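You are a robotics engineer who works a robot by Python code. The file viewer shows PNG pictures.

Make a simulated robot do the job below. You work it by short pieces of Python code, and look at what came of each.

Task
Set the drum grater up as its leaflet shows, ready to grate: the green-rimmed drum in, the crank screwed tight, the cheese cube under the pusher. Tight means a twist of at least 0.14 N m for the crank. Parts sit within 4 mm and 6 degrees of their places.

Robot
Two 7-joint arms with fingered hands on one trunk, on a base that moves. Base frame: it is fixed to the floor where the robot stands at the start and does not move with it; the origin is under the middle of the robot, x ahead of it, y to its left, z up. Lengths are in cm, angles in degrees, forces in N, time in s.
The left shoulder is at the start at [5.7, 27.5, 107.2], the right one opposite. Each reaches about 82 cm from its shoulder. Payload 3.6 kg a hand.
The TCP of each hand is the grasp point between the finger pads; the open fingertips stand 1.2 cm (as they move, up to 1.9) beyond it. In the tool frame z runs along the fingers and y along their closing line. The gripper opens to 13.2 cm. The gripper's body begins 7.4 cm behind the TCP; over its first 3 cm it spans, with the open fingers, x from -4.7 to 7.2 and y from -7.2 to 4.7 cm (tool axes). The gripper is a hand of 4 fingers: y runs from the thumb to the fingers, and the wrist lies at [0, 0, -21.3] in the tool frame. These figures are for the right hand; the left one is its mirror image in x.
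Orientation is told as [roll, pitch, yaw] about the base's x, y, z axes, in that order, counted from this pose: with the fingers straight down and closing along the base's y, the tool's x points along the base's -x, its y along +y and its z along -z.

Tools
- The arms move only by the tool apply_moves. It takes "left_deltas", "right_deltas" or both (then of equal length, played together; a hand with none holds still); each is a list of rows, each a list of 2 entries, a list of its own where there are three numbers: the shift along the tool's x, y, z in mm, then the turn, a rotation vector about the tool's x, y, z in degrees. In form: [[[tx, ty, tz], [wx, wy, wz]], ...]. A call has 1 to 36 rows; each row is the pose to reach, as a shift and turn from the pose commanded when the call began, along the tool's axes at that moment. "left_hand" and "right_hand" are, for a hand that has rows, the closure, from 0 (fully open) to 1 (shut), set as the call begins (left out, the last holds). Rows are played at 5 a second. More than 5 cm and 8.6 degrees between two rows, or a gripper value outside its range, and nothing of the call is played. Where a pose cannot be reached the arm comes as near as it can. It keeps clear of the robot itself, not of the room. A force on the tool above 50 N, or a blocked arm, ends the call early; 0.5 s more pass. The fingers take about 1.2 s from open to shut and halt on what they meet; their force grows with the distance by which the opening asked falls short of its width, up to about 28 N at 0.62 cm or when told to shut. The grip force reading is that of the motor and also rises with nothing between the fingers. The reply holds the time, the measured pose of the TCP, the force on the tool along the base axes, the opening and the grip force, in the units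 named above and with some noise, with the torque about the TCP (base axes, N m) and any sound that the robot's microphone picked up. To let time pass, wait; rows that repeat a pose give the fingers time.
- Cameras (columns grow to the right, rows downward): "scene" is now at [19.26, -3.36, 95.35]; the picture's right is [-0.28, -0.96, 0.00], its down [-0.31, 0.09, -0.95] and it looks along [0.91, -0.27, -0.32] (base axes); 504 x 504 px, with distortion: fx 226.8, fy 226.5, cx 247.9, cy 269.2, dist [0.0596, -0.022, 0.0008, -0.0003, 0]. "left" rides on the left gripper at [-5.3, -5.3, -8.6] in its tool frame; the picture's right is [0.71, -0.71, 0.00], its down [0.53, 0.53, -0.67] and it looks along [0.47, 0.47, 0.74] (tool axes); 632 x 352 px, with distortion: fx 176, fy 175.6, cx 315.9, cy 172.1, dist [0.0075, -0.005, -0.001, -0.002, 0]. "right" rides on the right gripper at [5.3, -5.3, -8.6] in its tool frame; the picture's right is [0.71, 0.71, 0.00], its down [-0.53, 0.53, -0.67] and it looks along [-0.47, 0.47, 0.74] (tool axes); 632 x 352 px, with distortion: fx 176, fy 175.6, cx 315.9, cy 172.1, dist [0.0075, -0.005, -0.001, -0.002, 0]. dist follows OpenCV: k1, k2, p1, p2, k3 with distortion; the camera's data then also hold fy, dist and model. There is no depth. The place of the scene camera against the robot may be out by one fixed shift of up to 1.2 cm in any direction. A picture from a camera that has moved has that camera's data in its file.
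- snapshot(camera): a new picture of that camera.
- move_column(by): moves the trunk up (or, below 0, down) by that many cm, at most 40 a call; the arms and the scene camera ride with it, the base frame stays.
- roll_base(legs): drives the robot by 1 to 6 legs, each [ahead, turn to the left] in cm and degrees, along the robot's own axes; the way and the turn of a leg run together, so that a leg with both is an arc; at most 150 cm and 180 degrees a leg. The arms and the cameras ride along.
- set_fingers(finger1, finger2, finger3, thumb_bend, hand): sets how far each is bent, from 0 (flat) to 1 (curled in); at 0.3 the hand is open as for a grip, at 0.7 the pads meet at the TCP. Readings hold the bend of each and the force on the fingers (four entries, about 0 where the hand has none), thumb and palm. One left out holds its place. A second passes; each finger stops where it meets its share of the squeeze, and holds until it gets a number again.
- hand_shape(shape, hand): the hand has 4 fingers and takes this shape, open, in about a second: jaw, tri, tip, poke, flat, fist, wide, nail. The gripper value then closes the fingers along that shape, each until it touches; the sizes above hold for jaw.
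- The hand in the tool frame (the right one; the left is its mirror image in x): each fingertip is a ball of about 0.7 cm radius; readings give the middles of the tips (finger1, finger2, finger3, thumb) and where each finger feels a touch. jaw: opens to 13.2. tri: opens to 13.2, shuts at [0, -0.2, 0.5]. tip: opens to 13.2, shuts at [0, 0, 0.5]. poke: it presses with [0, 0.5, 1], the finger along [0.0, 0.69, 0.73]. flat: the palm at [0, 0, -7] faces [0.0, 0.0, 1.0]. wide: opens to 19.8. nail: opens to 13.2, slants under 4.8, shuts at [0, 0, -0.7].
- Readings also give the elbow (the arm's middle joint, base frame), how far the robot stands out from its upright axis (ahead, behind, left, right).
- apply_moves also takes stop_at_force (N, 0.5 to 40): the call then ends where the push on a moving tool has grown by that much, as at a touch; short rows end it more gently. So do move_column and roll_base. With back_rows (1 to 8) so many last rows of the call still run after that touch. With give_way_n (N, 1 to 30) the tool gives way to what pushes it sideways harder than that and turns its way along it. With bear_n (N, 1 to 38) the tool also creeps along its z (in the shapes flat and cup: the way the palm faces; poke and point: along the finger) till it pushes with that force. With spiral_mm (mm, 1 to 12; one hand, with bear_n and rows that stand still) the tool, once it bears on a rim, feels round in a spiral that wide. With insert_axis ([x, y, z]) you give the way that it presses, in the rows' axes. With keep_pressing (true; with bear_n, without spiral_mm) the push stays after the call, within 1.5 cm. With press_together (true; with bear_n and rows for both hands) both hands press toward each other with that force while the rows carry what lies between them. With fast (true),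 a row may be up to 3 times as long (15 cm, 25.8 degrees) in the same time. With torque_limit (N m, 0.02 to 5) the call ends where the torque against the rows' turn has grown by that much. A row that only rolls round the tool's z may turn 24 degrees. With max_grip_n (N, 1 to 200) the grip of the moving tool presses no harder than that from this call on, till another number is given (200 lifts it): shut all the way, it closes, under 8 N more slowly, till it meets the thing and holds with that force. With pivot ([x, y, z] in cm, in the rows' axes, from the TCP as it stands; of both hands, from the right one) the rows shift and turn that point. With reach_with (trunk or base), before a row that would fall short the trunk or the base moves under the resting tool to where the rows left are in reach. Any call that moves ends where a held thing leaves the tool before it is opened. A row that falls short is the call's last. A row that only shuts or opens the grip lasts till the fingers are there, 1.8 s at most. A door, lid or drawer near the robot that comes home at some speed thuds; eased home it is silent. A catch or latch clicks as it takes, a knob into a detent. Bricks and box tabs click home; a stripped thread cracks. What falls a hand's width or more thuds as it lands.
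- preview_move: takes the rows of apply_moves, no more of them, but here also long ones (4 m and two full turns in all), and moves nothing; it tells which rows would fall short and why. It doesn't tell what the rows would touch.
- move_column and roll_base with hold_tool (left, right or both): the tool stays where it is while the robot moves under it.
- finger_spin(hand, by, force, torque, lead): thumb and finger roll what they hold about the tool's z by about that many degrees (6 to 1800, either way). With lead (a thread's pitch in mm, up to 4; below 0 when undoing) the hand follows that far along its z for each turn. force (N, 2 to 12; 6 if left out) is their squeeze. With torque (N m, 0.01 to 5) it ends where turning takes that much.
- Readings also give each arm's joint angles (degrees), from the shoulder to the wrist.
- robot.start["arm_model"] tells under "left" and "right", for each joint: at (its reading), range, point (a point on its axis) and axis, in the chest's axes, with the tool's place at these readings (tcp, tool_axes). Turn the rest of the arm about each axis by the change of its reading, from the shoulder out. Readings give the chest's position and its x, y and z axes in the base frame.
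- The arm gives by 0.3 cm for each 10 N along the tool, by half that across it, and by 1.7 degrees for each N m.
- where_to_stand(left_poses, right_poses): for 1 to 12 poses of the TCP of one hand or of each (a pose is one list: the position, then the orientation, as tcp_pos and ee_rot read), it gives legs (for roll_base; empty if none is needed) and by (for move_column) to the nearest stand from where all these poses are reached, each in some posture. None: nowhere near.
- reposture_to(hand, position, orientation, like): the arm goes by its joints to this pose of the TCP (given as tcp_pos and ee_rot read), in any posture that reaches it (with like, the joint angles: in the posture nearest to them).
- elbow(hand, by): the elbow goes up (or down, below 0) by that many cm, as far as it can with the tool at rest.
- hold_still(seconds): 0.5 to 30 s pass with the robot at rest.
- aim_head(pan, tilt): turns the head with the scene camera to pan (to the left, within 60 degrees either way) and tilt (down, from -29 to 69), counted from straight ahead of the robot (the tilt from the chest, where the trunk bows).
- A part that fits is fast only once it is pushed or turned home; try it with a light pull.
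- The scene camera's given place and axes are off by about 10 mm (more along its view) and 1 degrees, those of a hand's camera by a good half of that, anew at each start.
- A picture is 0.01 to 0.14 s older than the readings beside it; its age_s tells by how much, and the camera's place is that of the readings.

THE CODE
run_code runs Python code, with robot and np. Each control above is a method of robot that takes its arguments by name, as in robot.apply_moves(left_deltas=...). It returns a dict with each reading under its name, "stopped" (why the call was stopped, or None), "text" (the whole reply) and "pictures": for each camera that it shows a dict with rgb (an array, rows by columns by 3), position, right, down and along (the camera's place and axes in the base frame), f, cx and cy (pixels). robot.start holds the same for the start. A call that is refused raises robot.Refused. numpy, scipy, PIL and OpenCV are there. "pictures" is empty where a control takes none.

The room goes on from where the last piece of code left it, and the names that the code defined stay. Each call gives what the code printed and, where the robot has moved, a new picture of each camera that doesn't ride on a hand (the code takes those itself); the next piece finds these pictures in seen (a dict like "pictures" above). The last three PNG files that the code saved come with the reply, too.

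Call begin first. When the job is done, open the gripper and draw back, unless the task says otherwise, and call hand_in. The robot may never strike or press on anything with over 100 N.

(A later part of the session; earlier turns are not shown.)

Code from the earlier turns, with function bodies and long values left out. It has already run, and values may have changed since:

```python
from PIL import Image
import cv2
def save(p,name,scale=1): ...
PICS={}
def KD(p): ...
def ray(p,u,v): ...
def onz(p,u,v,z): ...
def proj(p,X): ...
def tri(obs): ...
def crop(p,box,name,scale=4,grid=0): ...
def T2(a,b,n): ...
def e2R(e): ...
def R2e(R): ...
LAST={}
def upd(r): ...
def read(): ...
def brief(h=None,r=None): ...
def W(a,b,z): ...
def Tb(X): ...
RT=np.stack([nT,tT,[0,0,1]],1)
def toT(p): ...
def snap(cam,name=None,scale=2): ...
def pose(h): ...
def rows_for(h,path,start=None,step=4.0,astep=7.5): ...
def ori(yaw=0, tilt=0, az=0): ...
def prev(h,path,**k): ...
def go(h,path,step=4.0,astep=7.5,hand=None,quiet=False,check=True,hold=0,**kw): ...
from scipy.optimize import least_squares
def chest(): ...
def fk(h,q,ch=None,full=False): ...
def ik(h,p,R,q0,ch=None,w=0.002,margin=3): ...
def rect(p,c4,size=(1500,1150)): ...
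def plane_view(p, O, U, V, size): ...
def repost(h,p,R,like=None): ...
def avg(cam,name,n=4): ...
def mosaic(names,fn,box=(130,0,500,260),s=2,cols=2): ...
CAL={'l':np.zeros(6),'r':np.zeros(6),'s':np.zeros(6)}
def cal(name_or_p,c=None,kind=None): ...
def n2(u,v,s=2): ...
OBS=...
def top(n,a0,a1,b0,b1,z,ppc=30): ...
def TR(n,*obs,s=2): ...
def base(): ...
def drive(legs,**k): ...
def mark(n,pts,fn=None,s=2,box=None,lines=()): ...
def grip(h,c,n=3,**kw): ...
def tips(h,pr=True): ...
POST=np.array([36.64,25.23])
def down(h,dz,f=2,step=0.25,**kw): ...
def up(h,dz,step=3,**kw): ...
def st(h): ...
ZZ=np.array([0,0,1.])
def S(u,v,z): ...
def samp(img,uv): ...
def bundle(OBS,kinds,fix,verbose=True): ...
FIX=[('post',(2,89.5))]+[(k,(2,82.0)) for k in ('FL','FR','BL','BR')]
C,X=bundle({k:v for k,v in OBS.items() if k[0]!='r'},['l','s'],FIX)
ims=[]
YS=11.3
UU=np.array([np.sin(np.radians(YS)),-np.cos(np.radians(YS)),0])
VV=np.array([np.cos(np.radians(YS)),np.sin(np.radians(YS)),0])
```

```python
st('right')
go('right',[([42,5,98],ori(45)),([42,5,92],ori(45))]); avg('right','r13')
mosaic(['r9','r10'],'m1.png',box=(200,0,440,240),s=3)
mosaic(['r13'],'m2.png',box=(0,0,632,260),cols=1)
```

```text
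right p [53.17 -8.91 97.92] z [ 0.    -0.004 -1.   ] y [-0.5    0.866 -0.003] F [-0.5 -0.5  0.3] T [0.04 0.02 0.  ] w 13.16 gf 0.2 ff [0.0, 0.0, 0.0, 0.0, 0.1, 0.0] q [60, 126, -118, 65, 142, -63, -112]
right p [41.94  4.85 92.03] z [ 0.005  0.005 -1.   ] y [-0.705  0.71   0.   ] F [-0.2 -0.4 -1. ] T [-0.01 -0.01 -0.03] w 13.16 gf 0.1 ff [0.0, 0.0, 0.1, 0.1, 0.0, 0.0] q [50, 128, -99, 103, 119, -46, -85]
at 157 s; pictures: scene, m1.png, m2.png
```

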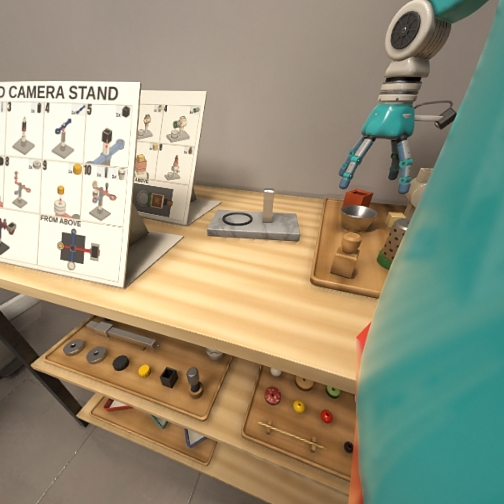

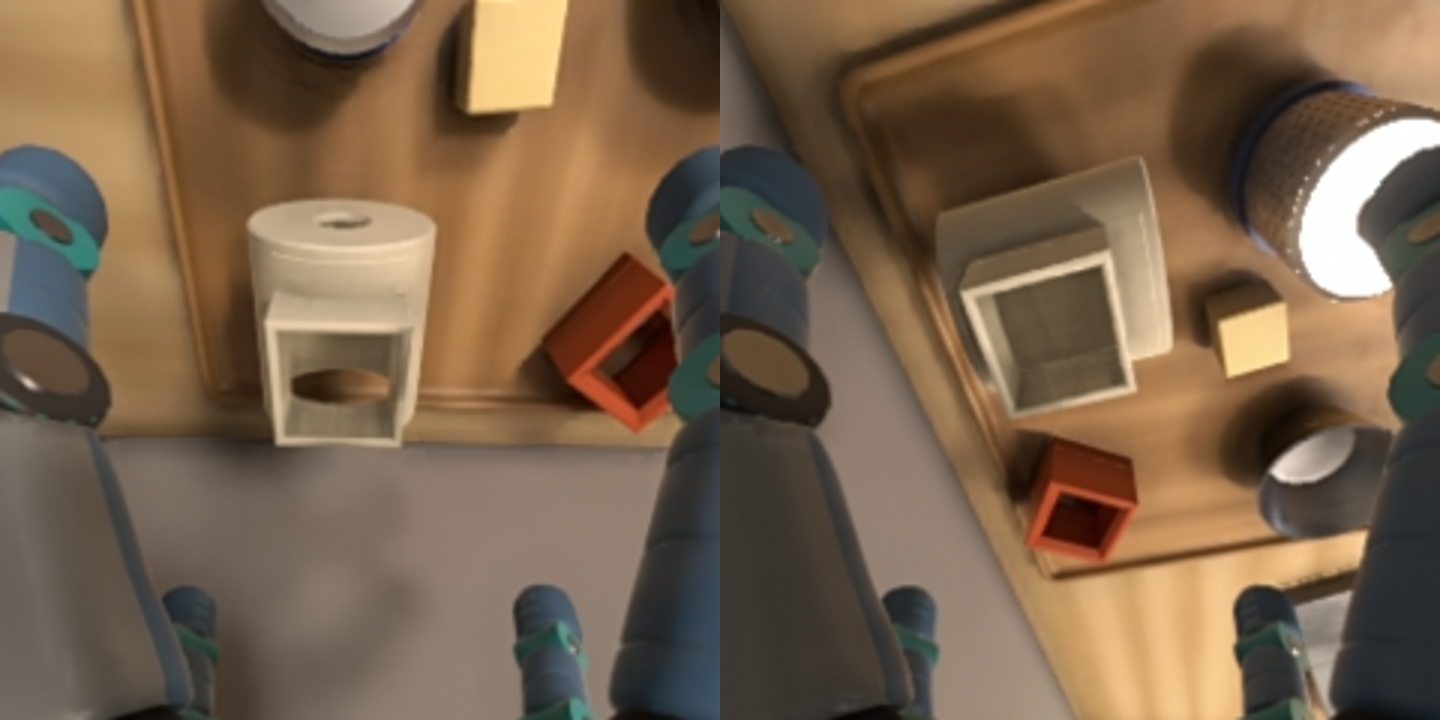

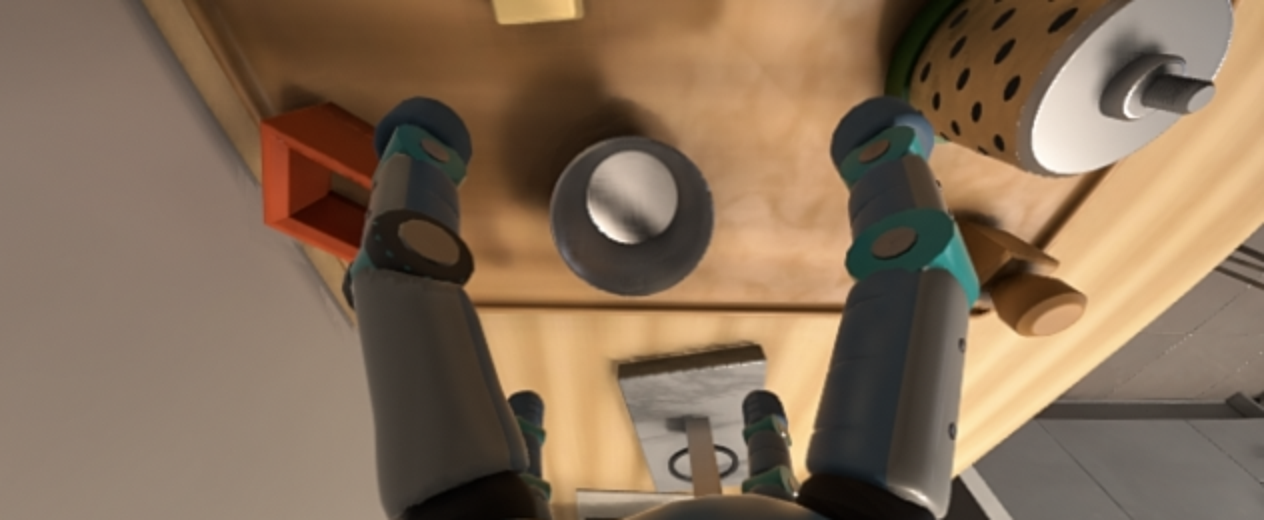

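```python
def fitcirc(obs,x0,s=2):
    def f(x):
        r=[]
        for n,pts in obs.items():
            for u,v in pts:
                P=onz(cal(n),*n2(u,v,s),x[2]); r.append(np.linalg.norm(P[:2]-x[:2])-x[3])
        return np.array(r)
    o=least_squares(f,x0); print(o.x.round(2),np.abs(o.fun).max().round(2)); return o.x
BOWL=fitcirc({'r13':[(550,214),(632,136),(714,214),(634,296),(575,272),(690,158)],'r7':[(594,150),(663,75),(726,145),(655,221)],'r5':[(990,135),(1025,180),(1180,35),(1140,0),(1060,38),(1130,132)]},[42,5,85,4])
fitcirc({'r13':[(586,197),(632,150),(678,197),(632,244)],'r7':[(620,141),(657,99),(695,140),(655,182)]},[42,5,81,2.5])
def m3(u,v,x0=200,y0=0,s=3,off=0): return ((u-off+.5)/s+x0)*2-.5,((v+.5)/s+y0)*2-.5
H4=[TR('h near-right',('r9',*m3(264,321)),('r10',*m3(1110,249,off=720)),('r8',566,828-520)),
TR('h near-left',('r9',*m3(413,320)),('r10',*m3(1138,391,off=720)),('r8',604,765-520)),
TR('h far-left',('r9',*m3(402,446)),('r10',*m3(1011,418,off=720)),('r8',656,796-520)),
TR('h far-right',('r9',*m3(275,446)),('r10',*m3(960,292,off=720)),('r8',619,857-520))]
H4=np.array(H4); print(H4.mean(0),[ (np.linalg.norm(H4[(i+1)%4]-H4[i]).round(2),np.degrees(np.arctan2(*(H4[(i+1)%4]-H4[i])[1::-1])).round(1)) for i in range(4)])
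P4=np.array([TR('p1',('r8',714,584-520),('r7',640,307),('r10',*m3(1137,503,off=720))),TR('p2',('r8',820,548-520),('r7',680,330),('r10',*m3(1104,563,off=720))),TR('p3',('r8',822,648-520),('r7',645,364),('r10',*m3(1027,545,off=720))),TR('p4',('r8',742,682-520),('r7',601,340),('r10',*m3(1053,484,off=720)))])
print(P4.mean(0),[ (np.linalg.norm(P4[(i+1)%4]-P4[i]).round(2),np.degrees(np.arctan2(*(P4[(i+1)%4]-P4[i])[1::-1])).round(1)) for i in range(4)])
C4=np.array([TR('c1',('r8',557,589-520),('r7',547,184)),TR('c2',('r8',596,616-520),('r7',553,229)),TR('c3',('r8',575,665-520),('r7',513,232)),TR('c4',('r8',534,637-520),('r7',502,187))])
print(C4.mean(0),[ (np.linalg.norm(C4[(i+1)%4]-C4[i]).round(2),np.degrees(np.arctan2(*(C4[(i+1)%4]-C4[i])[1::-1])).round(1)) for i in range(4)])
TR('housing hole',('r9',*m3(342,220)),('r2',354,958-520),('l5',245,387))
TR('green shaft tip',('r13',1202,97),('r5',1041,381),('r2',149,249))
```

```text
[42.63  5.02 84.63  3.96] 0.19
[42.76  5.02 81.18  2.54] 0.08
h near-right [ 51.72 -11.82  92.11] [0.1, 0.03, 0.08]
h near-left [51.79 -7.28 91.3 ] [0.39, 0.11, 0.32]
h far-left [55.98 -7.34 91.3 ] [0.59, 0.14, 0.71]
h far-right [ 55.85 -11.87  92.24] [0.12, 0.02, 0.13]
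[53.83590364 -9.57696092 91.73642309] [(np.float64(4.61), np.float64(89.1)), (np.float64(4.19), np.float64(-0.8)), (np.float64(4.63), np.float64(-91.6)), (np.float64(4.13), np.float64(179.3))]
p1 [52.86  3.27 85.2 ] [0.78, 0.82, 0.38]
p2 [55.87  7.23 85.11] [0.11, 0.14, 0.06]
p3 [59.82  4.39 85.29] [0.09, 0.1, 0.05]
p4 [57.11  0.4  85.21] [0.15, 0.13, 0.03]
[56.41382807  3.82302379 85.20103805] [(np.float64(4.98), np.float64(52.8)), (np.float64(4.88), np.float64(-35.7)), (np.float64(4.82), np.float64(-124.3)), (np.float64(5.13), np.float64(146.0))]
c1 [44.86 -2.61 82.81] [0.09, 0.09]
c2 [47.51 -2.31 84.09] [0.0, 0.0]
c3 [47.75 -5.32 84.04] [0.1, 0.1]
c4 [44.82 -5.52 83.54] [0.13, 0.13]
[46.23586114 -3.94312665 83.61923494] [(np.float64(2.96), np.float64(6.5)), (np.float64(3.02), np.float64(-85.5)), (np.float64(2.98), np.float64(-176.1)), (np.float64(3.0), np.float64(89.1))]
housing hole [50.24 -9.73 87.51] [0.1, 0.14, 0.21]
green shaft tip [27.86 -1.13 90.19] [0.02, 0.05, 0.05]
at 157 s; pictures: none, as the robot has not moved
```

```python
Rb=ori(YS+45)
go('right',[([42.68,5.02,90],Rb)],hand=0.2,hold=3)
go('right',[([42.68,5.02,84.0],Rb)],step=1.5,stop_at_force=4)
grip('right',1.0,n=6,max_grip_n=6); T=tips('right')
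avg('right','r14',2); mosaic(['r14'],'m2.png',box=(0,0,632,352),cols=1)
```

```text
right p [42.73  5.28 90.07] z [-0.004  0.003 -1.   ] y [-0.834  0.552  0.005] Fm [ 0.  -0.3 -0.6] T [0.01 0.03 0.  ] w 10.32 gf 0.1 ff [0.1, 0.0, 0.0, 0.0, 0.0, 0.0] q [51, 125, -102, 100, 120, -45, -98]
right p [42.54  5.02 84.03] z [-0.004 -0.006 -1.   ] y [-0.833  0.553  0.   ] F [ 1.1 -0.2  0.6] T [ 0.03 -0.    0.01] w 10.33 gf 0.1 ff [0.0, 0.1, 0.0, 0.0, 0.0, 0.1] q [48, 116, -108, 97, 121, -35, -98]
right p [42.71  4.97 83.83] z [-0.001 -0.005 -1.   ] y [-0.833  0.553 -0.002] Fm [ 0.   0.1 -0. ] T [ 0.03 -0.01  0.01] w 6.67 gf 5.9 ff [5.4, 5.7, 5.1, 0.1, 4.6, 0.1] q [48, 116, -108, 97, 121, -35, -98]
   right_touch : [[3.55, 0.07, 0.4], [-0.12, 3.6, 0.42], [-3.35, -0.04, 0.41], [0.17, -3.75, -0.18]]
tips tool [[4.07, -0.03, 0.52], [0.07, 3.99, 0.47], [-3.89, 0.05, 0.5], [0.01, -3.98, 0.52]] 
 world [[40.48, 1.56, 83.33], [39.35, 7.12, 83.35], [44.82, 8.24, 83.31], [46.02, 2.76, 83.32]]
at 164 s; pictures: scene, m2.png
```

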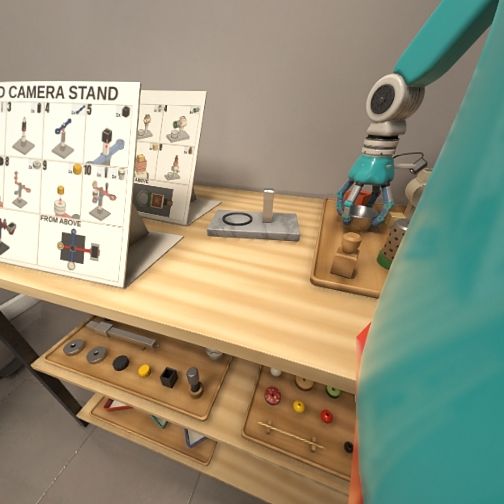

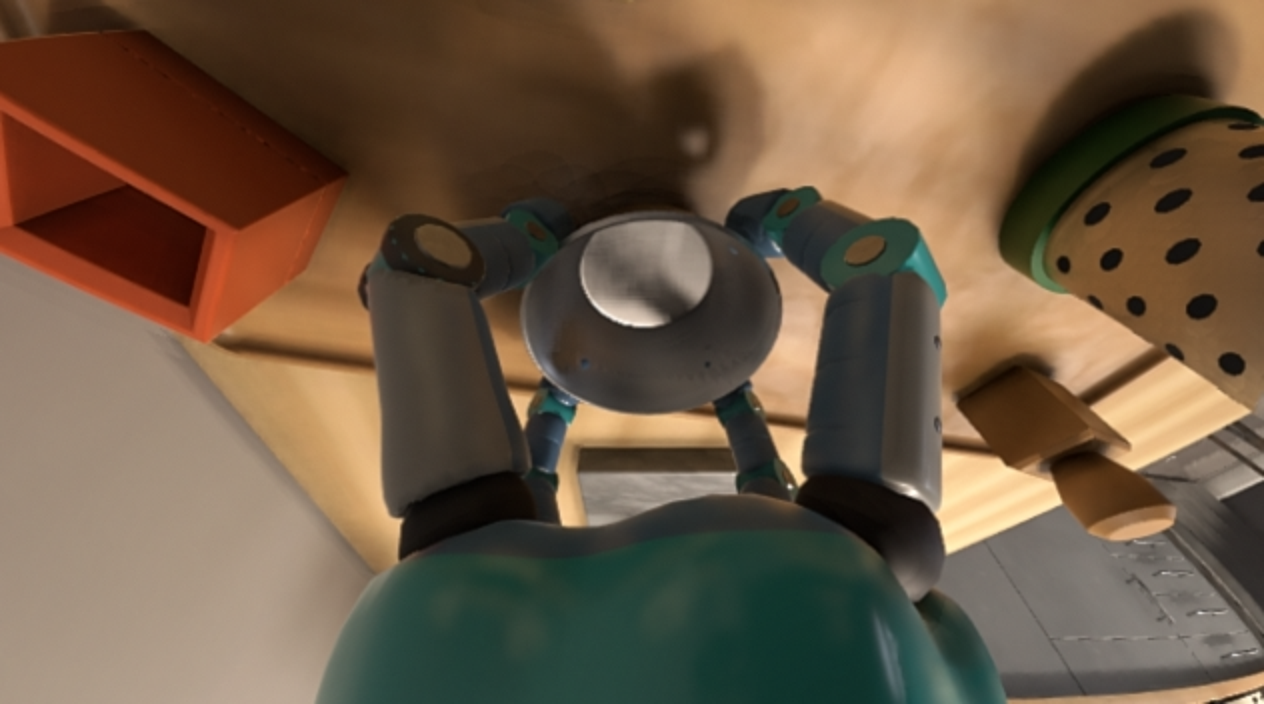

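```python
RING=np.array([35.3,32.3])
up('right',3,step=1,quiet=True); up('right',9)
go('right',[([*RING,96],Rb)],step=2.5); 
go('right',[([*RING,87.2],Rb)],step=1.5,stop_at_force=4); read(); T=tips('right'); print(T.mean(0))
avg('right','r14',2); snap('scene','s9',0)
def circ(c,r,ax=(0,0,1),n=48):
    ax=np.array(ax,float); ax/=np.linalg.norm(ax); e1=np.cross(ax,[0.3,0.5,0.81]); e1/=np.linalg.norm(e1); e2=np.cross(ax,e1)
    t=np.linspace(0,2*np.pi,n+1); return np.array(c)+r*(np.cos(t)[:,None]*e1+np.sin(t)[:,None]*e2)
mark('r14',{},'m.png',s=3,box=(160,20,480,300),lines=[circ([*RING,82.3],3.65)])
crop(PICS['s9'],(190,130,320,250),'c.png',6)
```

```text
right p [42.64  4.84 95.81] z [ 0.    -0.006 -1.   ] y [-0.833  0.553 -0.003] F [ 0.4  0.5 -1.4] T [0.   0.02 0.  ] w 6.67 gf 6.2 ff [5.4, 5.6, 5.0, 0.1, 4.3, 0.0] q [51, 132, -94, 102, 120, -54, -98]
   right_touch : [[3.63, 0.03, 0.43], [-0.14, 3.56, 0.42], [-3.42, 0.1, 0.41], [0.07, -3.7, -0.18]]
right p [35.2  32.2  96.25] z [ 0.002  0.009 -1.   ] y [-0.832  0.555  0.003] F [-0.3  0.1 -0.6] T [-0.   -0.02 -0.03] w 6.67 gf 6.2 ff [5.4, 5.7, 4.9, 0.0, 4.2, 0.0] q [60, 96, -69, 92, 101, -76, -59]
   right_touch : [[3.66, -0.03, 0.42], [-0.08, 3.5, 0.44], [-3.37, -0.03, 0.33], [0.1, -3.63, -0.34]]
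right p [35.43 32.39 87.15] z [-0.    -0.004 -1.   ] y [-0.834  0.552 -0.002] F [ 0.5  0.1 -0.4] T [-0.05  0.03  0.03] w 6.71 gf 6.1 ff [5.4, 5.4, 4.9, 0.0, 3.2, 0.1] q [53, 88, -74, 88, 97, -66, -59]
   right_touch : [[3.65, 0.01, 0.35], [-0.08, 3.46, 0.43], [-3.43, 0.02, 0.32], [0.07, -3.8, -0.3]]
tips tool [[3.99, 0.01, 0.48], [-0.03, 3.9, 0.51], [-3.89, 0.05, 0.5], [0.03, -4.12, 0.46]] 
 world [[33.18, 29.03, 86.66], [32.15, 34.53, 86.61], [37.49, 35.62, 86.62], [38.81, 30.05, 86.68]]
[35.40560685 32.30666841 86.64266079]
at 174 s; pictures: scene, m.png, c.png
```

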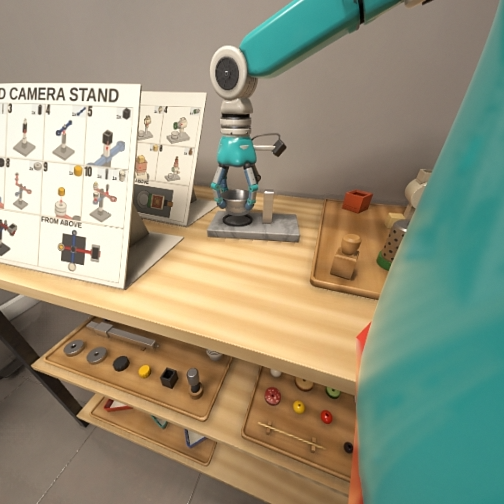

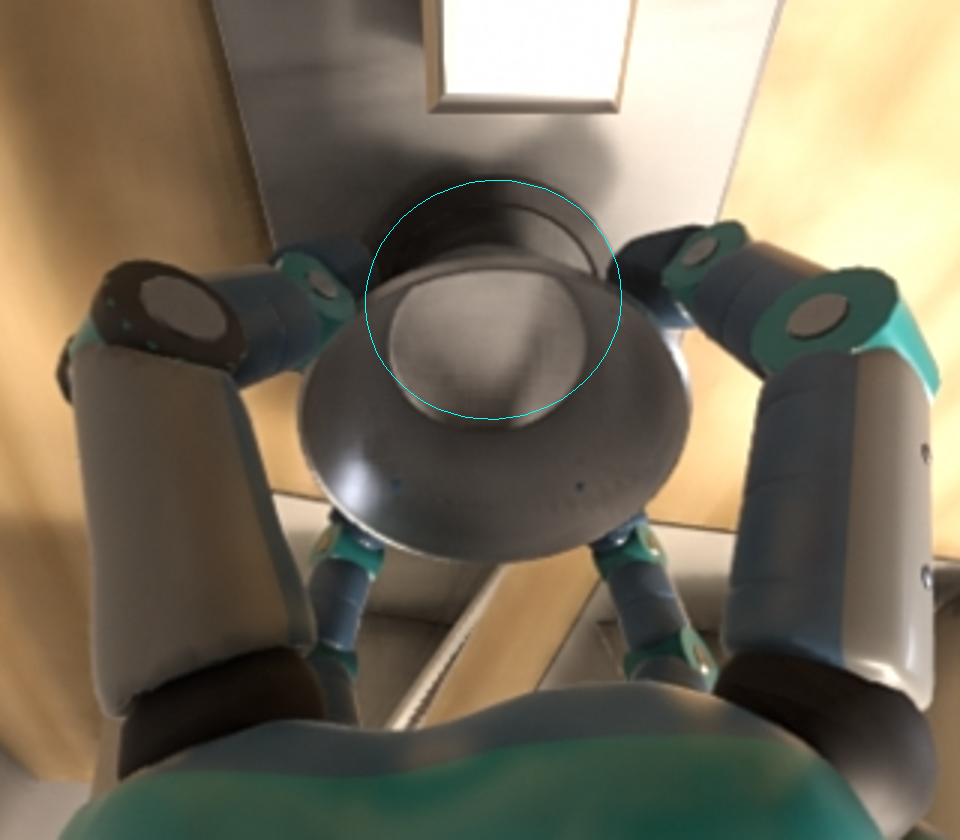

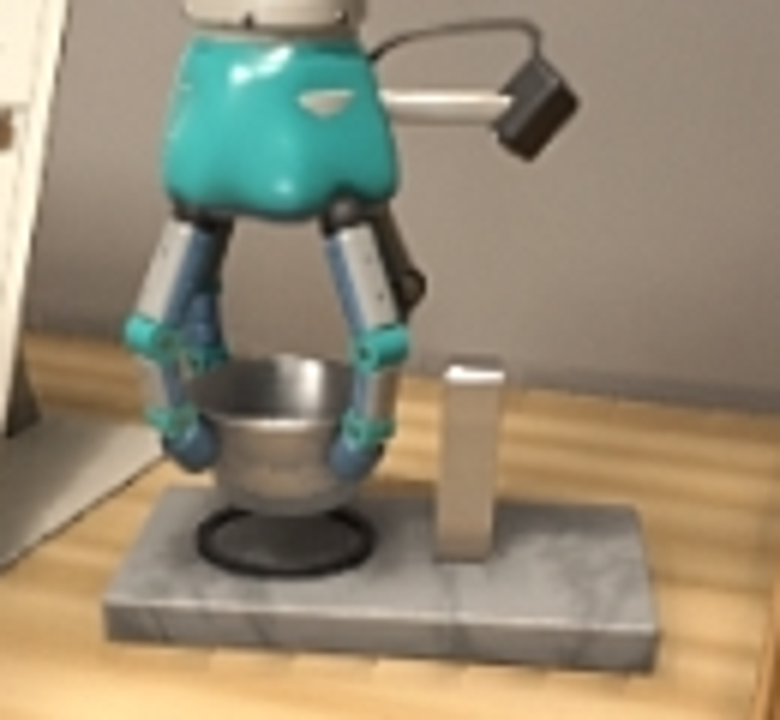

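```python
go('right',[([35.38,32.33,86.3],Rb)],step=0.5,quiet=True)
down('right',2.0,f=3,step=0.2); read(); st('right'); T=tips('right'); print(T.mean(0))
snap('scene','s9',0);crop(PICS['s9'],(190,130,320,250),'c.png',6)
```

```text
right p [35.35 32.35 84.91] z [ 0.002 -0.003 -1.   ] y [-0.829  0.559 -0.003] F [-0.3  0.7  0.2] T [-0.02  0.07  0.01] w 6.65 gf 5.8 ff [5.2, 5.3, 4.7, 0.0, 3.5, 0.1] q [51, 86, -74, 86, 96, -64, -58]
  STOPPED: stopped in row 9 (right hand): the force on the tool changed by as much as was asked; the commanded pose now lies on the row's line, as far along as the tool got
   right_touch : [[3.54, 0.03, 0.43], [-0.04, 3.48, 0.34], [-3.42, -0.01, 0.27], [0.12, -3.8, -0.23]]
right p [35.3  32.36 84.93] z [ 0.001 -0.005 -1.   ] y [-0.827  0.562 -0.003] Fm [ 0.5  0.1 -0. ] T [-0.03 -0.02 -0.02] w 6.66 gf 5.7 ff [5.2, 5.3, 4.7, 0.0, 4.3, 0.0] q [51, 86, -74, 86, 96, -64, -58]
   right_touch : [[3.54, 0.04, 0.35], [-0.05, 3.35, 0.4], [-3.37, -0.04, 0.31], [0.16, -3.69, -0.26]]
tips tool [[3.99, 0.01, 0.48], [-0.03, 3.9, 0.51], [-3.89, 0.05, 0.5], [0.02, -3.97, 0.49]] 
 world [[33.05, 29.06, 84.46], [32.09, 34.57, 84.41], [37.45, 35.6, 84.42], [38.57, 30.11, 84.45]]
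[35.29090167 32.33466368 84.4350933 ]
at 178 s; pictures: scene, c.png
```

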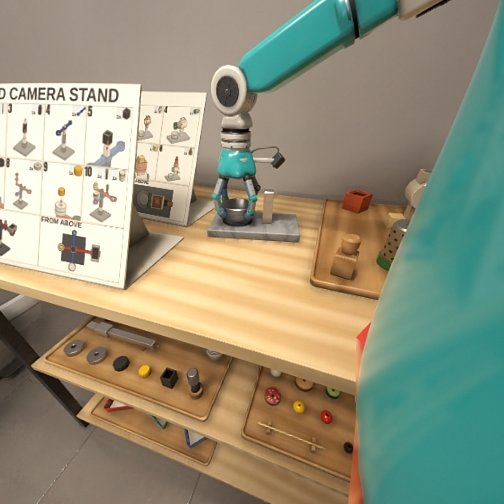

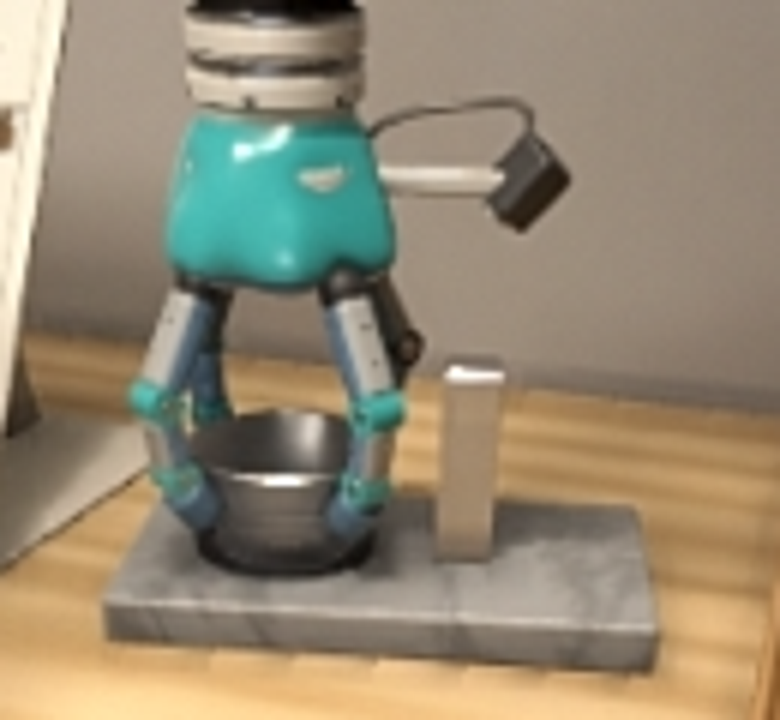

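```python
grip('right',0.22,n=5)
up('right',4,step=1,quiet=True); up('right',7,quiet=True)
grip('right',0.0,n=3)
avg('right','r15',2)
mark('r15',{},'m.png',s=4,box=(220,0,420,200),lines=[circ([*RING,85.8],4.0),circ([*RING,82.2],2.55)])
go('right',[([44,8,102],ori(-20)),([53.8,-9.6,100],ori(-45))],quiet=True)
```

```text
right p [35.22 32.39 84.95] z [ 0.001 -0.005 -1.   ] y [-0.827  0.562 -0.003] Fm [ 0.2 -0.2 -0. ] T [ 0.   -0.05  0.02] w 10.18 gf 0.1 ff [0.0, 0.1, 0.0, 0.1, 0.0, 0.0] q [51, 86, -74, 86, 96, -64, -58]
right p [35.27 32.42 95.67] z [ 0.001 -0.005 -1.   ] y [-0.829  0.559 -0.003] Fm [ 0.  -0.1 -0. ] T [-0.01  0.01  0.02] w 13.18 gf 0.1 ff [0.0, 0.1, 0.0, 0.0, 0.0, 0.1] q [58, 94, -68, 91, 100, -77, -58]
at 188 s; pictures: scene, m.png
```

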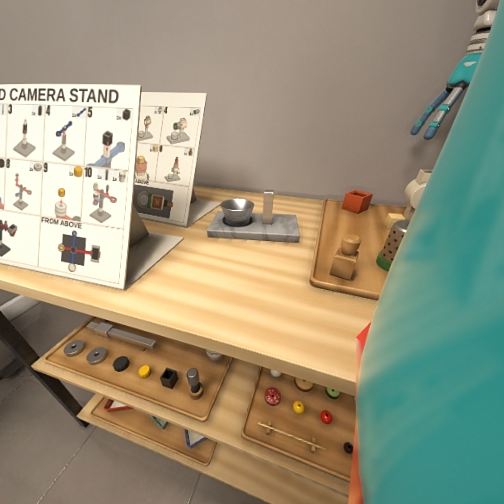

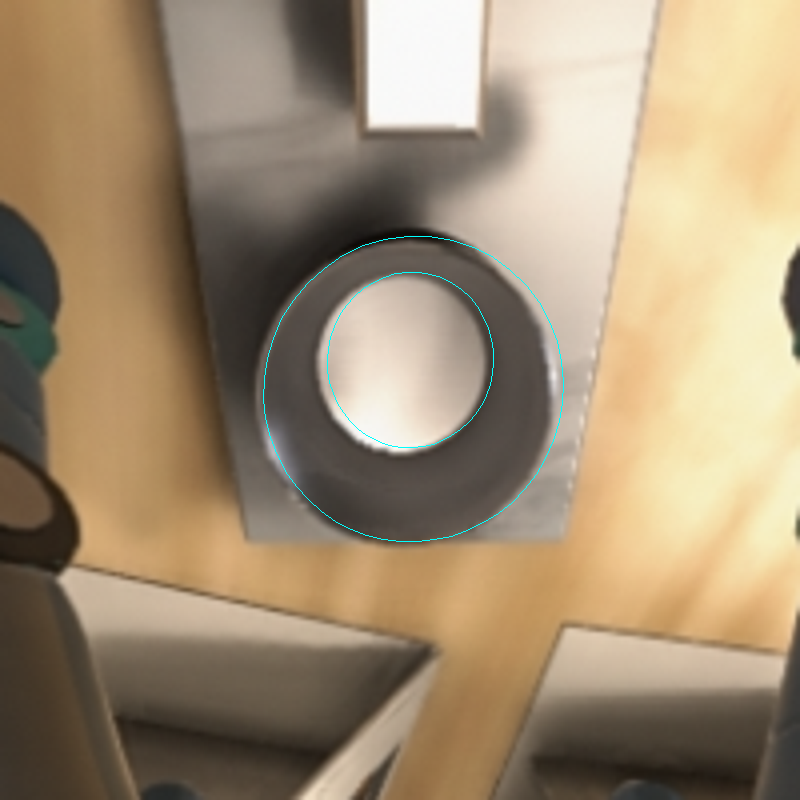

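```python
go('right',[([53.8,-9.6,96],ori(-90.7))],hand=0.35,hold=2); avg('right','r16',3)
for n,uvs in (('r9',[m3(264,321),m3(413,320),m3(402,446),m3(275,446)]),('r10',[m3(1110,249,off=720),m3(1138,391,off=720),m3(1011,418,off=720),m3(960,292,off=720)]),('r8',[(566,308),(604,245),(656,276),(619,337)])):
    Q=np.array([onz(cal(n),*n2(*uv),92.15) for uv in uvs]); print(n,Q.mean(0).round(2),[(float(np.linalg.norm(Q[(i+1)%4]-Q[i]).round(2)),float(np.degrees(np.arctan2(*(Q[(i+1)%4]-Q[i])[1::-1])).round(1))) for i in range(4)])
def sq(c,w,ang,h=None):
    h=h or w; a=np.radians(ang); e1=np.array([np.cos(a),np.sin(a),0]); e2=np.array([-np.sin(a),np.cos(a),0])
    P=[np.array(c)+e1*w/2*i+e2*h/2*j for i,j in ((1,1),(1,-1),(-1,-1),(-1,1),(1,1))]
    return np.concatenate([np.linspace(P[i],P[i+1],6) for i in range(4)])
mark('r16',{},'m.png',s=4,box=(200,20,440,260),lines=[sq([53.8,-9.75,92.15],4.15,-0.7)])
```

```text
right p [53.79 -9.56 96.14] z [ 0.009  0.002 -1.   ] y [ 1.    -0.019  0.009] Fm [-0.2  0.  -0.3] T [-0.    0.01  0.  ] w 8.58 gf 0.0 ff [0.0, 0.0, 0.0, 0.0, 0.0, 0.1] q [49, 122, -119, 62, 155, -58, 2]
r9 [53.92 -9.75 92.15] [(4.2, 90.6), (4.27, -0.3), (4.27, -89.7), (4.25, 178.7)]
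r10 [53.8  -9.78 92.15] [(4.2, 89.5), (4.14, -1.5), (4.1, -89.9), (4.18, 179.9)]
r8 [53.41 -9.21 92.15] [(5.1, 93.2), (3.56, 1.2), (5.36, -81.0), (4.12, 178.3)]
at 190 s; pictures: scene, m.png
```

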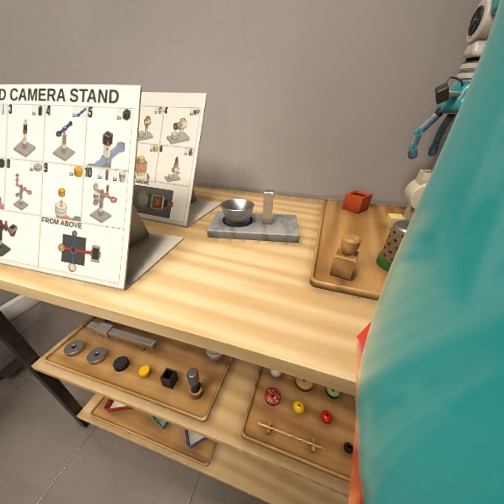

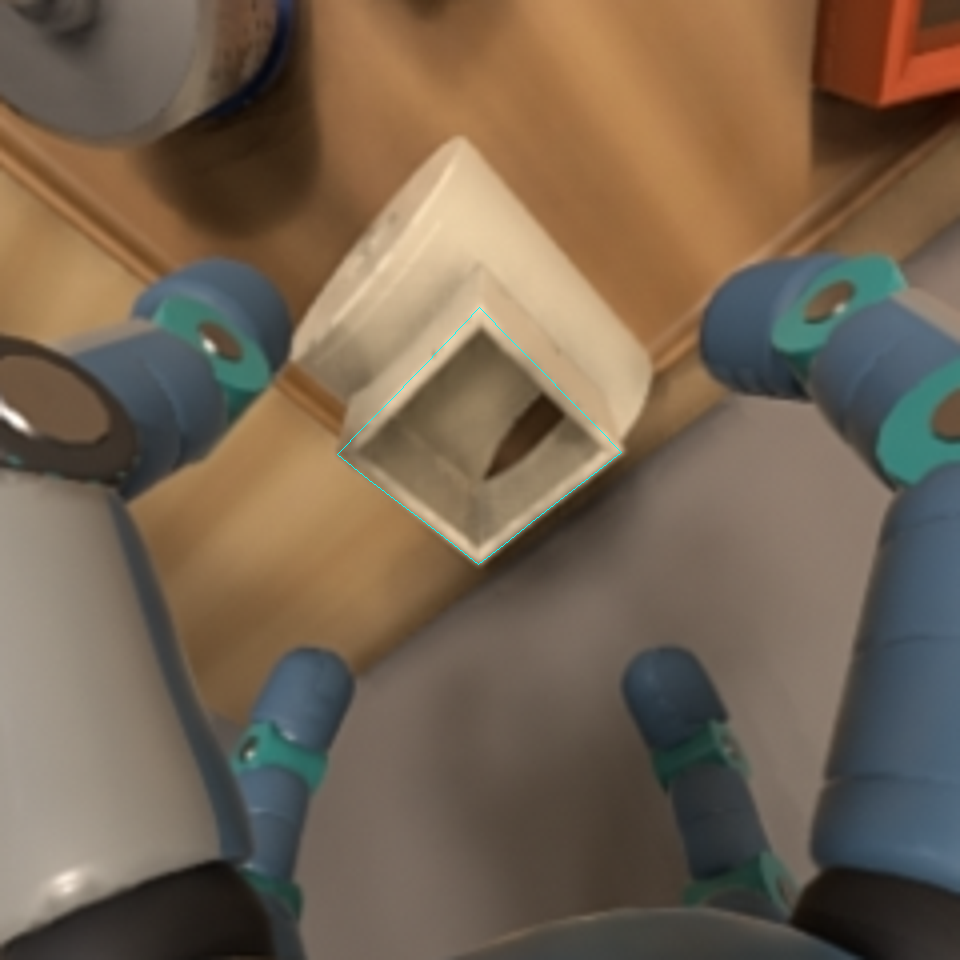

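```python
def onplane(p,u,v,P0,nrm):
    o,d=ray(p,u,v); return o+d*((np.array(P0)-o)@nrm)/(d@nrm)
for uv in ((247,222),(437,228),(342,198),(342,248),(313,219),(371,221)):
    print(onplane(cal('r9'),*n2(*m3(*uv)),[50.3,0,0],np.array([1.,0,0])).round(2))
Rh=ori(-90.4)
def fine(h,p,R,n=2,tol=0.06,**kw):
    for i in range(n):
        go(h,[(p,R)],step=1.5,quiet=True,hold=1,check=False,**kw); read()
        if np.linalg.norm(pose(h)[0]-p)<tol: break
    st(h)
go('right',[([53.76,-9.76,94],Rh)],hand=0.45,hold=2,quiet=True)
fine('right',np.array([53.76,-9.76,92.6]),Rh,stop_at_force=3)
tips('right')
avg('right','r16',2); mark('r16',{},'m.png',s=4,box=(200,20,440,260),lines=[sq([53.8,-9.75,92.15],4.15,-0.7)])
```

```text
[ 50.3  -12.72  87.95]
[50.3  -6.69 88.58]
[50.3  -9.72 84.5 ]
[50.3  -9.63 90.72]
[ 50.3  -10.62  87.54]
[50.3  -8.73 87.76]
right p [53.74 -9.93 92.67] z [ 0.002  0.005 -1.   ] y [ 1.    -0.005  0.002] Fm [-0.3 -0.3 -0.5] T [0.02 0.01 0.03] w 7.19 gf 0.1 ff [0.1, 0.0, 0.0, 0.1, 0.0, 0.0] q [50, 117, -126, 61, 163, -55, -4]
tips tool [[4.29, 0.02, 0.54], [-0.05, 4.28, 0.43], [-4.17, 0.04, 0.45], [-0.08, -4.32, 0.48]] 
 world [[53.78, -5.64, 92.15], [58.02, -10.0, 92.25], [53.76, -14.1, 92.2], [49.42, -9.98, 92.18]]
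at 194 s; pictures: scene, m.png
```

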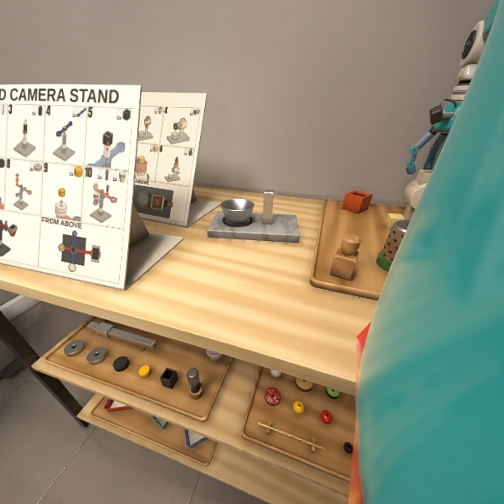

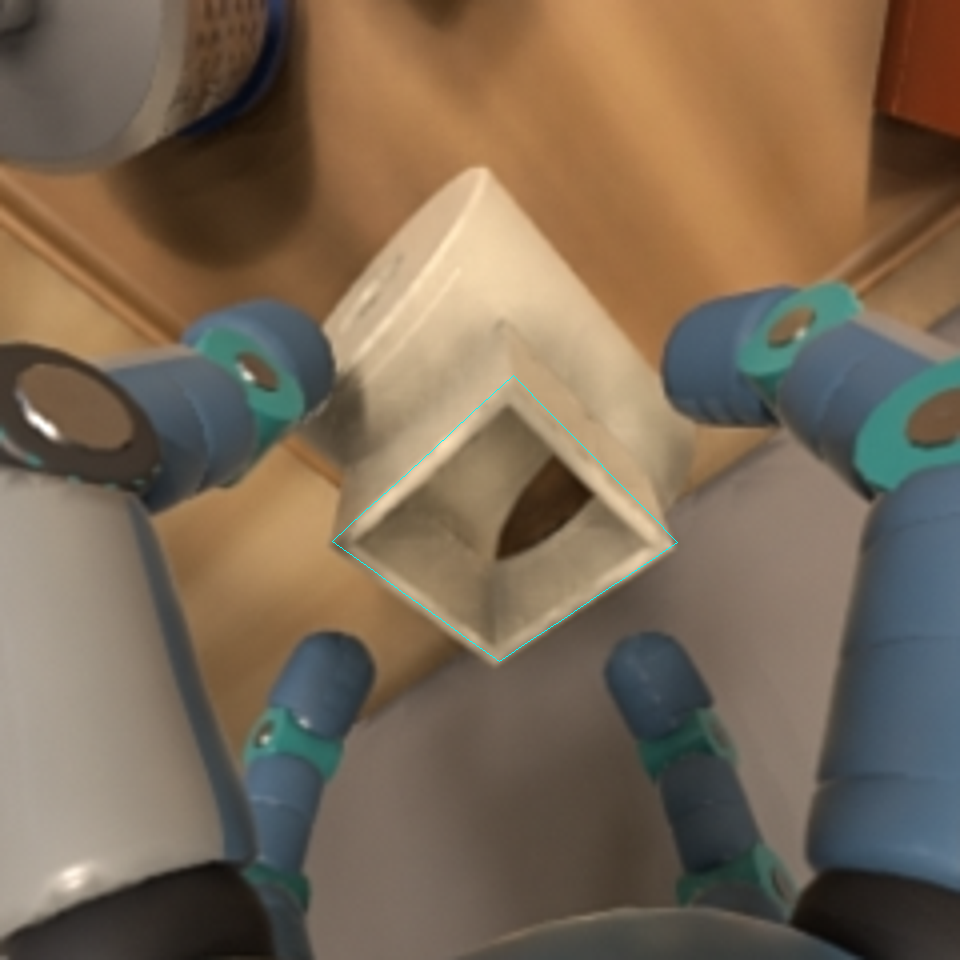

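```python
fine('right',np.array([53.76,-9.76,92.02]),Rh,stop_at_force=3)
grip('right',1.0,n=6,max_grip_n=6); T=tips('right')
grip('right',1.0,n=4,max_grip_n=12); T=tips('right')
HG=pose('right')
avg('right','r17',2); mark('r17',{},'m.png',s=4,box=(200,20,440,260),lines=[sq([53.8,-9.75,92.15],4.15,-0.7)])
up('right',2,step=0.7); tips('right')
avg('right','r18',2); p,R=pose('right'); mark('r18',{},'m2.png',s=4,box=(200,20,440,260),lines=[(sq([53.8,-9.75,92.15],4.15,-0.7)-HG[0])@HG[1]@R.T+p])
```

```text
right p [53.66 -9.83 92.03] z [ 0.002 -0.003 -1.   ] y [ 1.    -0.005  0.002] Fm [-0.  -0.   0.1] T [ 0.01  0.   -0.01] w 7.19 gf 0.2 ff [0.1, 0.0, 0.1, 0.0, 0.1, 0.0] q [49, 116, -127, 61, 164, -54, -4]
right p [53.67 -9.78 91.99] z [ 0.002 -0.003 -1.   ] y [ 1.    -0.005  0.002] Fm [0.  0.1 0.2] T [ 0.01 -0.02  0.  ] w 3.91 gf 4.7 ff [3.9, 3.4, 3.1, 0.1, 3.2, 0.1] q [49, 116, -127, 61, 164, -53, -4]
   right_touch : [[2.21, -0.01, 0.48], [0.02, 2.17, 0.55], [-2.16, -0.03, 0.51], [0.06, -2.04, 0.5]]
tips tool [[2.57, 0.0, 0.58], [-0.01, 2.78, 0.45], [-2.68, 0.04, 0.55], [0.03, -2.57, 0.49]] 
 world [[53.69, -7.21, 91.4], [56.46, -9.81, 91.54], [53.7, -12.46, 91.45], [51.11, -9.74, 91.5]]
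right p [53.71 -9.83 91.81] z [ 0.002 -0.003 -1.   ] y [ 1.    -0.005  0.002] Fm [-0.1 -0.  -0.4] T [ 0.01  0.   -0.01] w 3.96 gf 7.9 ff [7.7, 7.2, 6.2, 0.0, 7.4, 0.1] q [49, 116, -127, 61, 164, -53, -4]
   right_touch : [[2.18, 0.02, 0.5], [0.06, 2.22, 0.55], [-2.07, -0.04, 0.51], [-0.03, -2.03, 0.48]]
tips tool [[2.57, 0.0, 0.58], [-0.01, 2.78, 0.45], [-2.54, 0.01, 0.48], [-0.06, -2.49, 0.5]] 
 world [[53.73, -7.26, 91.22], [56.49, -9.86, 91.36], [53.71, -12.37, 91.34], [51.22, -9.88, 91.31]]
right p [53.71 -9.85 93.91] z [ 0.002 -0.003 -1.   ] y [ 1.    -0.005  0.002] F [-0.  -0.3 -2.2] T [-0.    0.01 -0.01] w 3.91 gf 12.1 ff [10.3, 10.8, 9.2, 0.0, 10.4, 0.0] q [49, 119, -123, 62, 159, -56, -1]
   right_touch : [[2.16, -0.04, 0.53], [-0.03, 2.15, 0.43], [-2.06, 0.04, 0.49], [-0.04, -1.98, 0.47]]
tips tool [[2.57, 0.0, 0.58], [0.03, 2.62, 0.45], [-2.54, 0.01, 0.48], [-0.06, -2.49, 0.5]] 
 world [[53.72, -7.29, 93.32], [56.33, -9.84, 93.46], [53.7, -12.4, 93.44], [51.22, -9.9, 93.41]]
at 201 s; pictures: scene, m.png, m2.png
```

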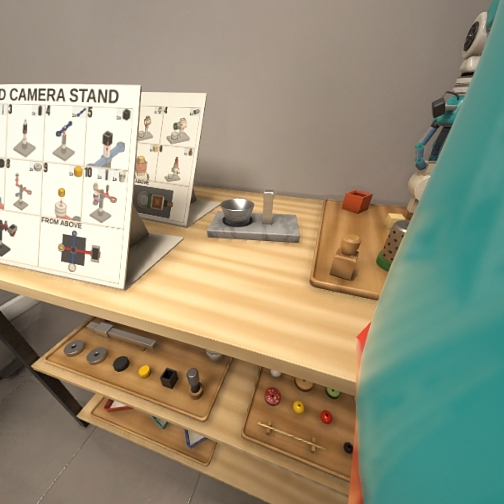

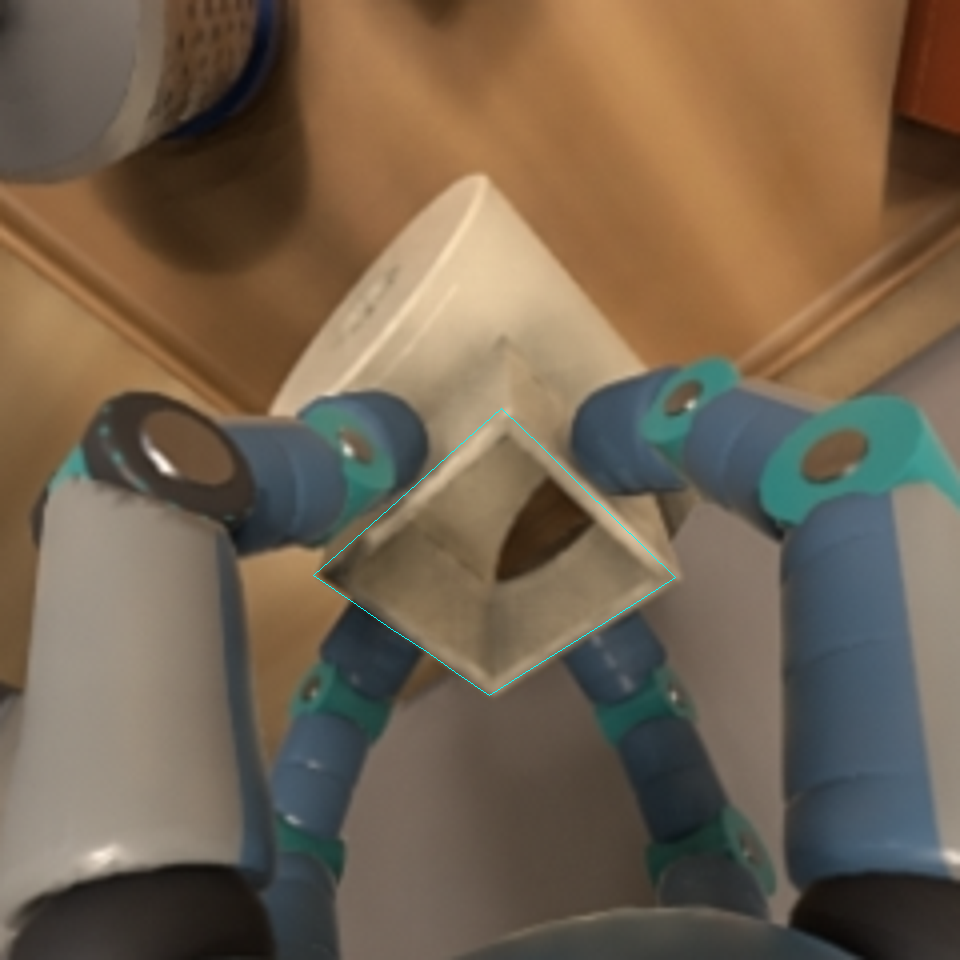

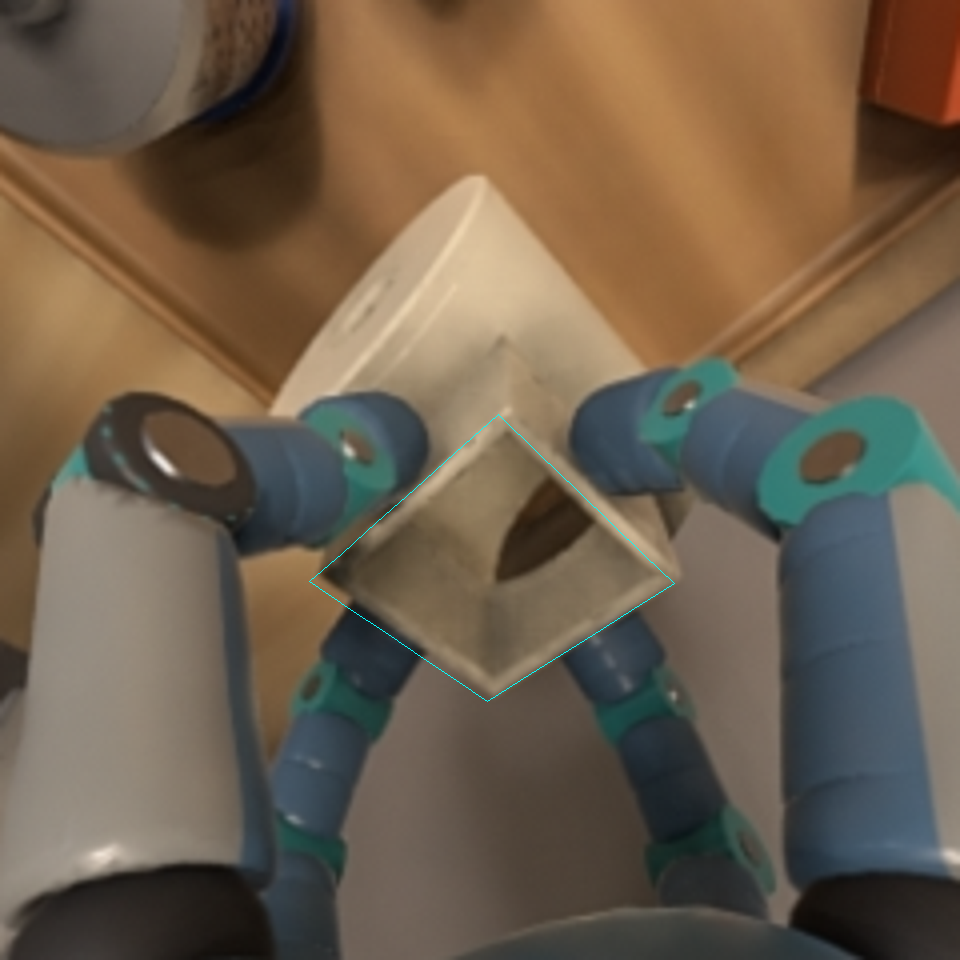

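```python
up('right',10.5,step=2,quiet=True)
go('right',[([45,8,104.4],ori(-40)),([*POST,104],ori(YS))],step=2,astep=5)
fine('right',np.r_[POST,101.6],ori(YS),stop_at_force=4); tips('right')
avg('right','r19',2); avg('scene','s9',3); crop(PICS['s9'],(215,100,325,250),'c.png',6)
mark('r19',{},'m.png',s=4,box=(200,0,440,240),lines=[sq([*POST,82],2,YS)])
```

```text
right p [ 36.68  25.38 104.08] z [-0.002  0.001 -1.   ] y [-0.193  0.981  0.002] F [ 0.4  0.2 -1.9] T [0.   0.02 0.  ] w 3.84 gf 12.2 ff [10.4, 11.9, 9.4, 0.0, 10.8, 0.0] q [52, 110, -58, 98, 108, -82, -20]
   right_touch : [[2.23, -0.04, 0.45], [0.04, 2.22, 0.46], [-2.07, 0.0, 0.49], [-0.05, -2.03, 0.57]]
right p [ 36.81  25.17 101.5 ] z [-0.002 -0.    -1.   ] y [-0.199  0.98   0.   ] Fm [-0.  -0.5 -1.9] T [ 0.01 -0.02 -0.01] w 3.84 gf 11.8 ff [10.5, 11.9, 10.2, 0.1, 10.8, 0.1] q [50, 110, -59, 99, 108, -78, -20]
   right_touch : [[2.22, 0.03, 0.43], [-0.04, 2.2, 0.4], [-2.12, 0.02, 0.49], [-0.01, -1.99, 0.51]]
tips tool [[2.62, -0.03, 0.48], [0.03, 2.62, 0.45], [-2.54, 0.01, 0.48], [-0.06, -2.49, 0.5]] 
 world [[34.25, 24.62, 101.02], [36.26, 27.73, 101.05], [39.3, 25.68, 101.02], [37.37, 22.74, 101.0]]
at 211 s; pictures: scene, c.png, m.png
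```

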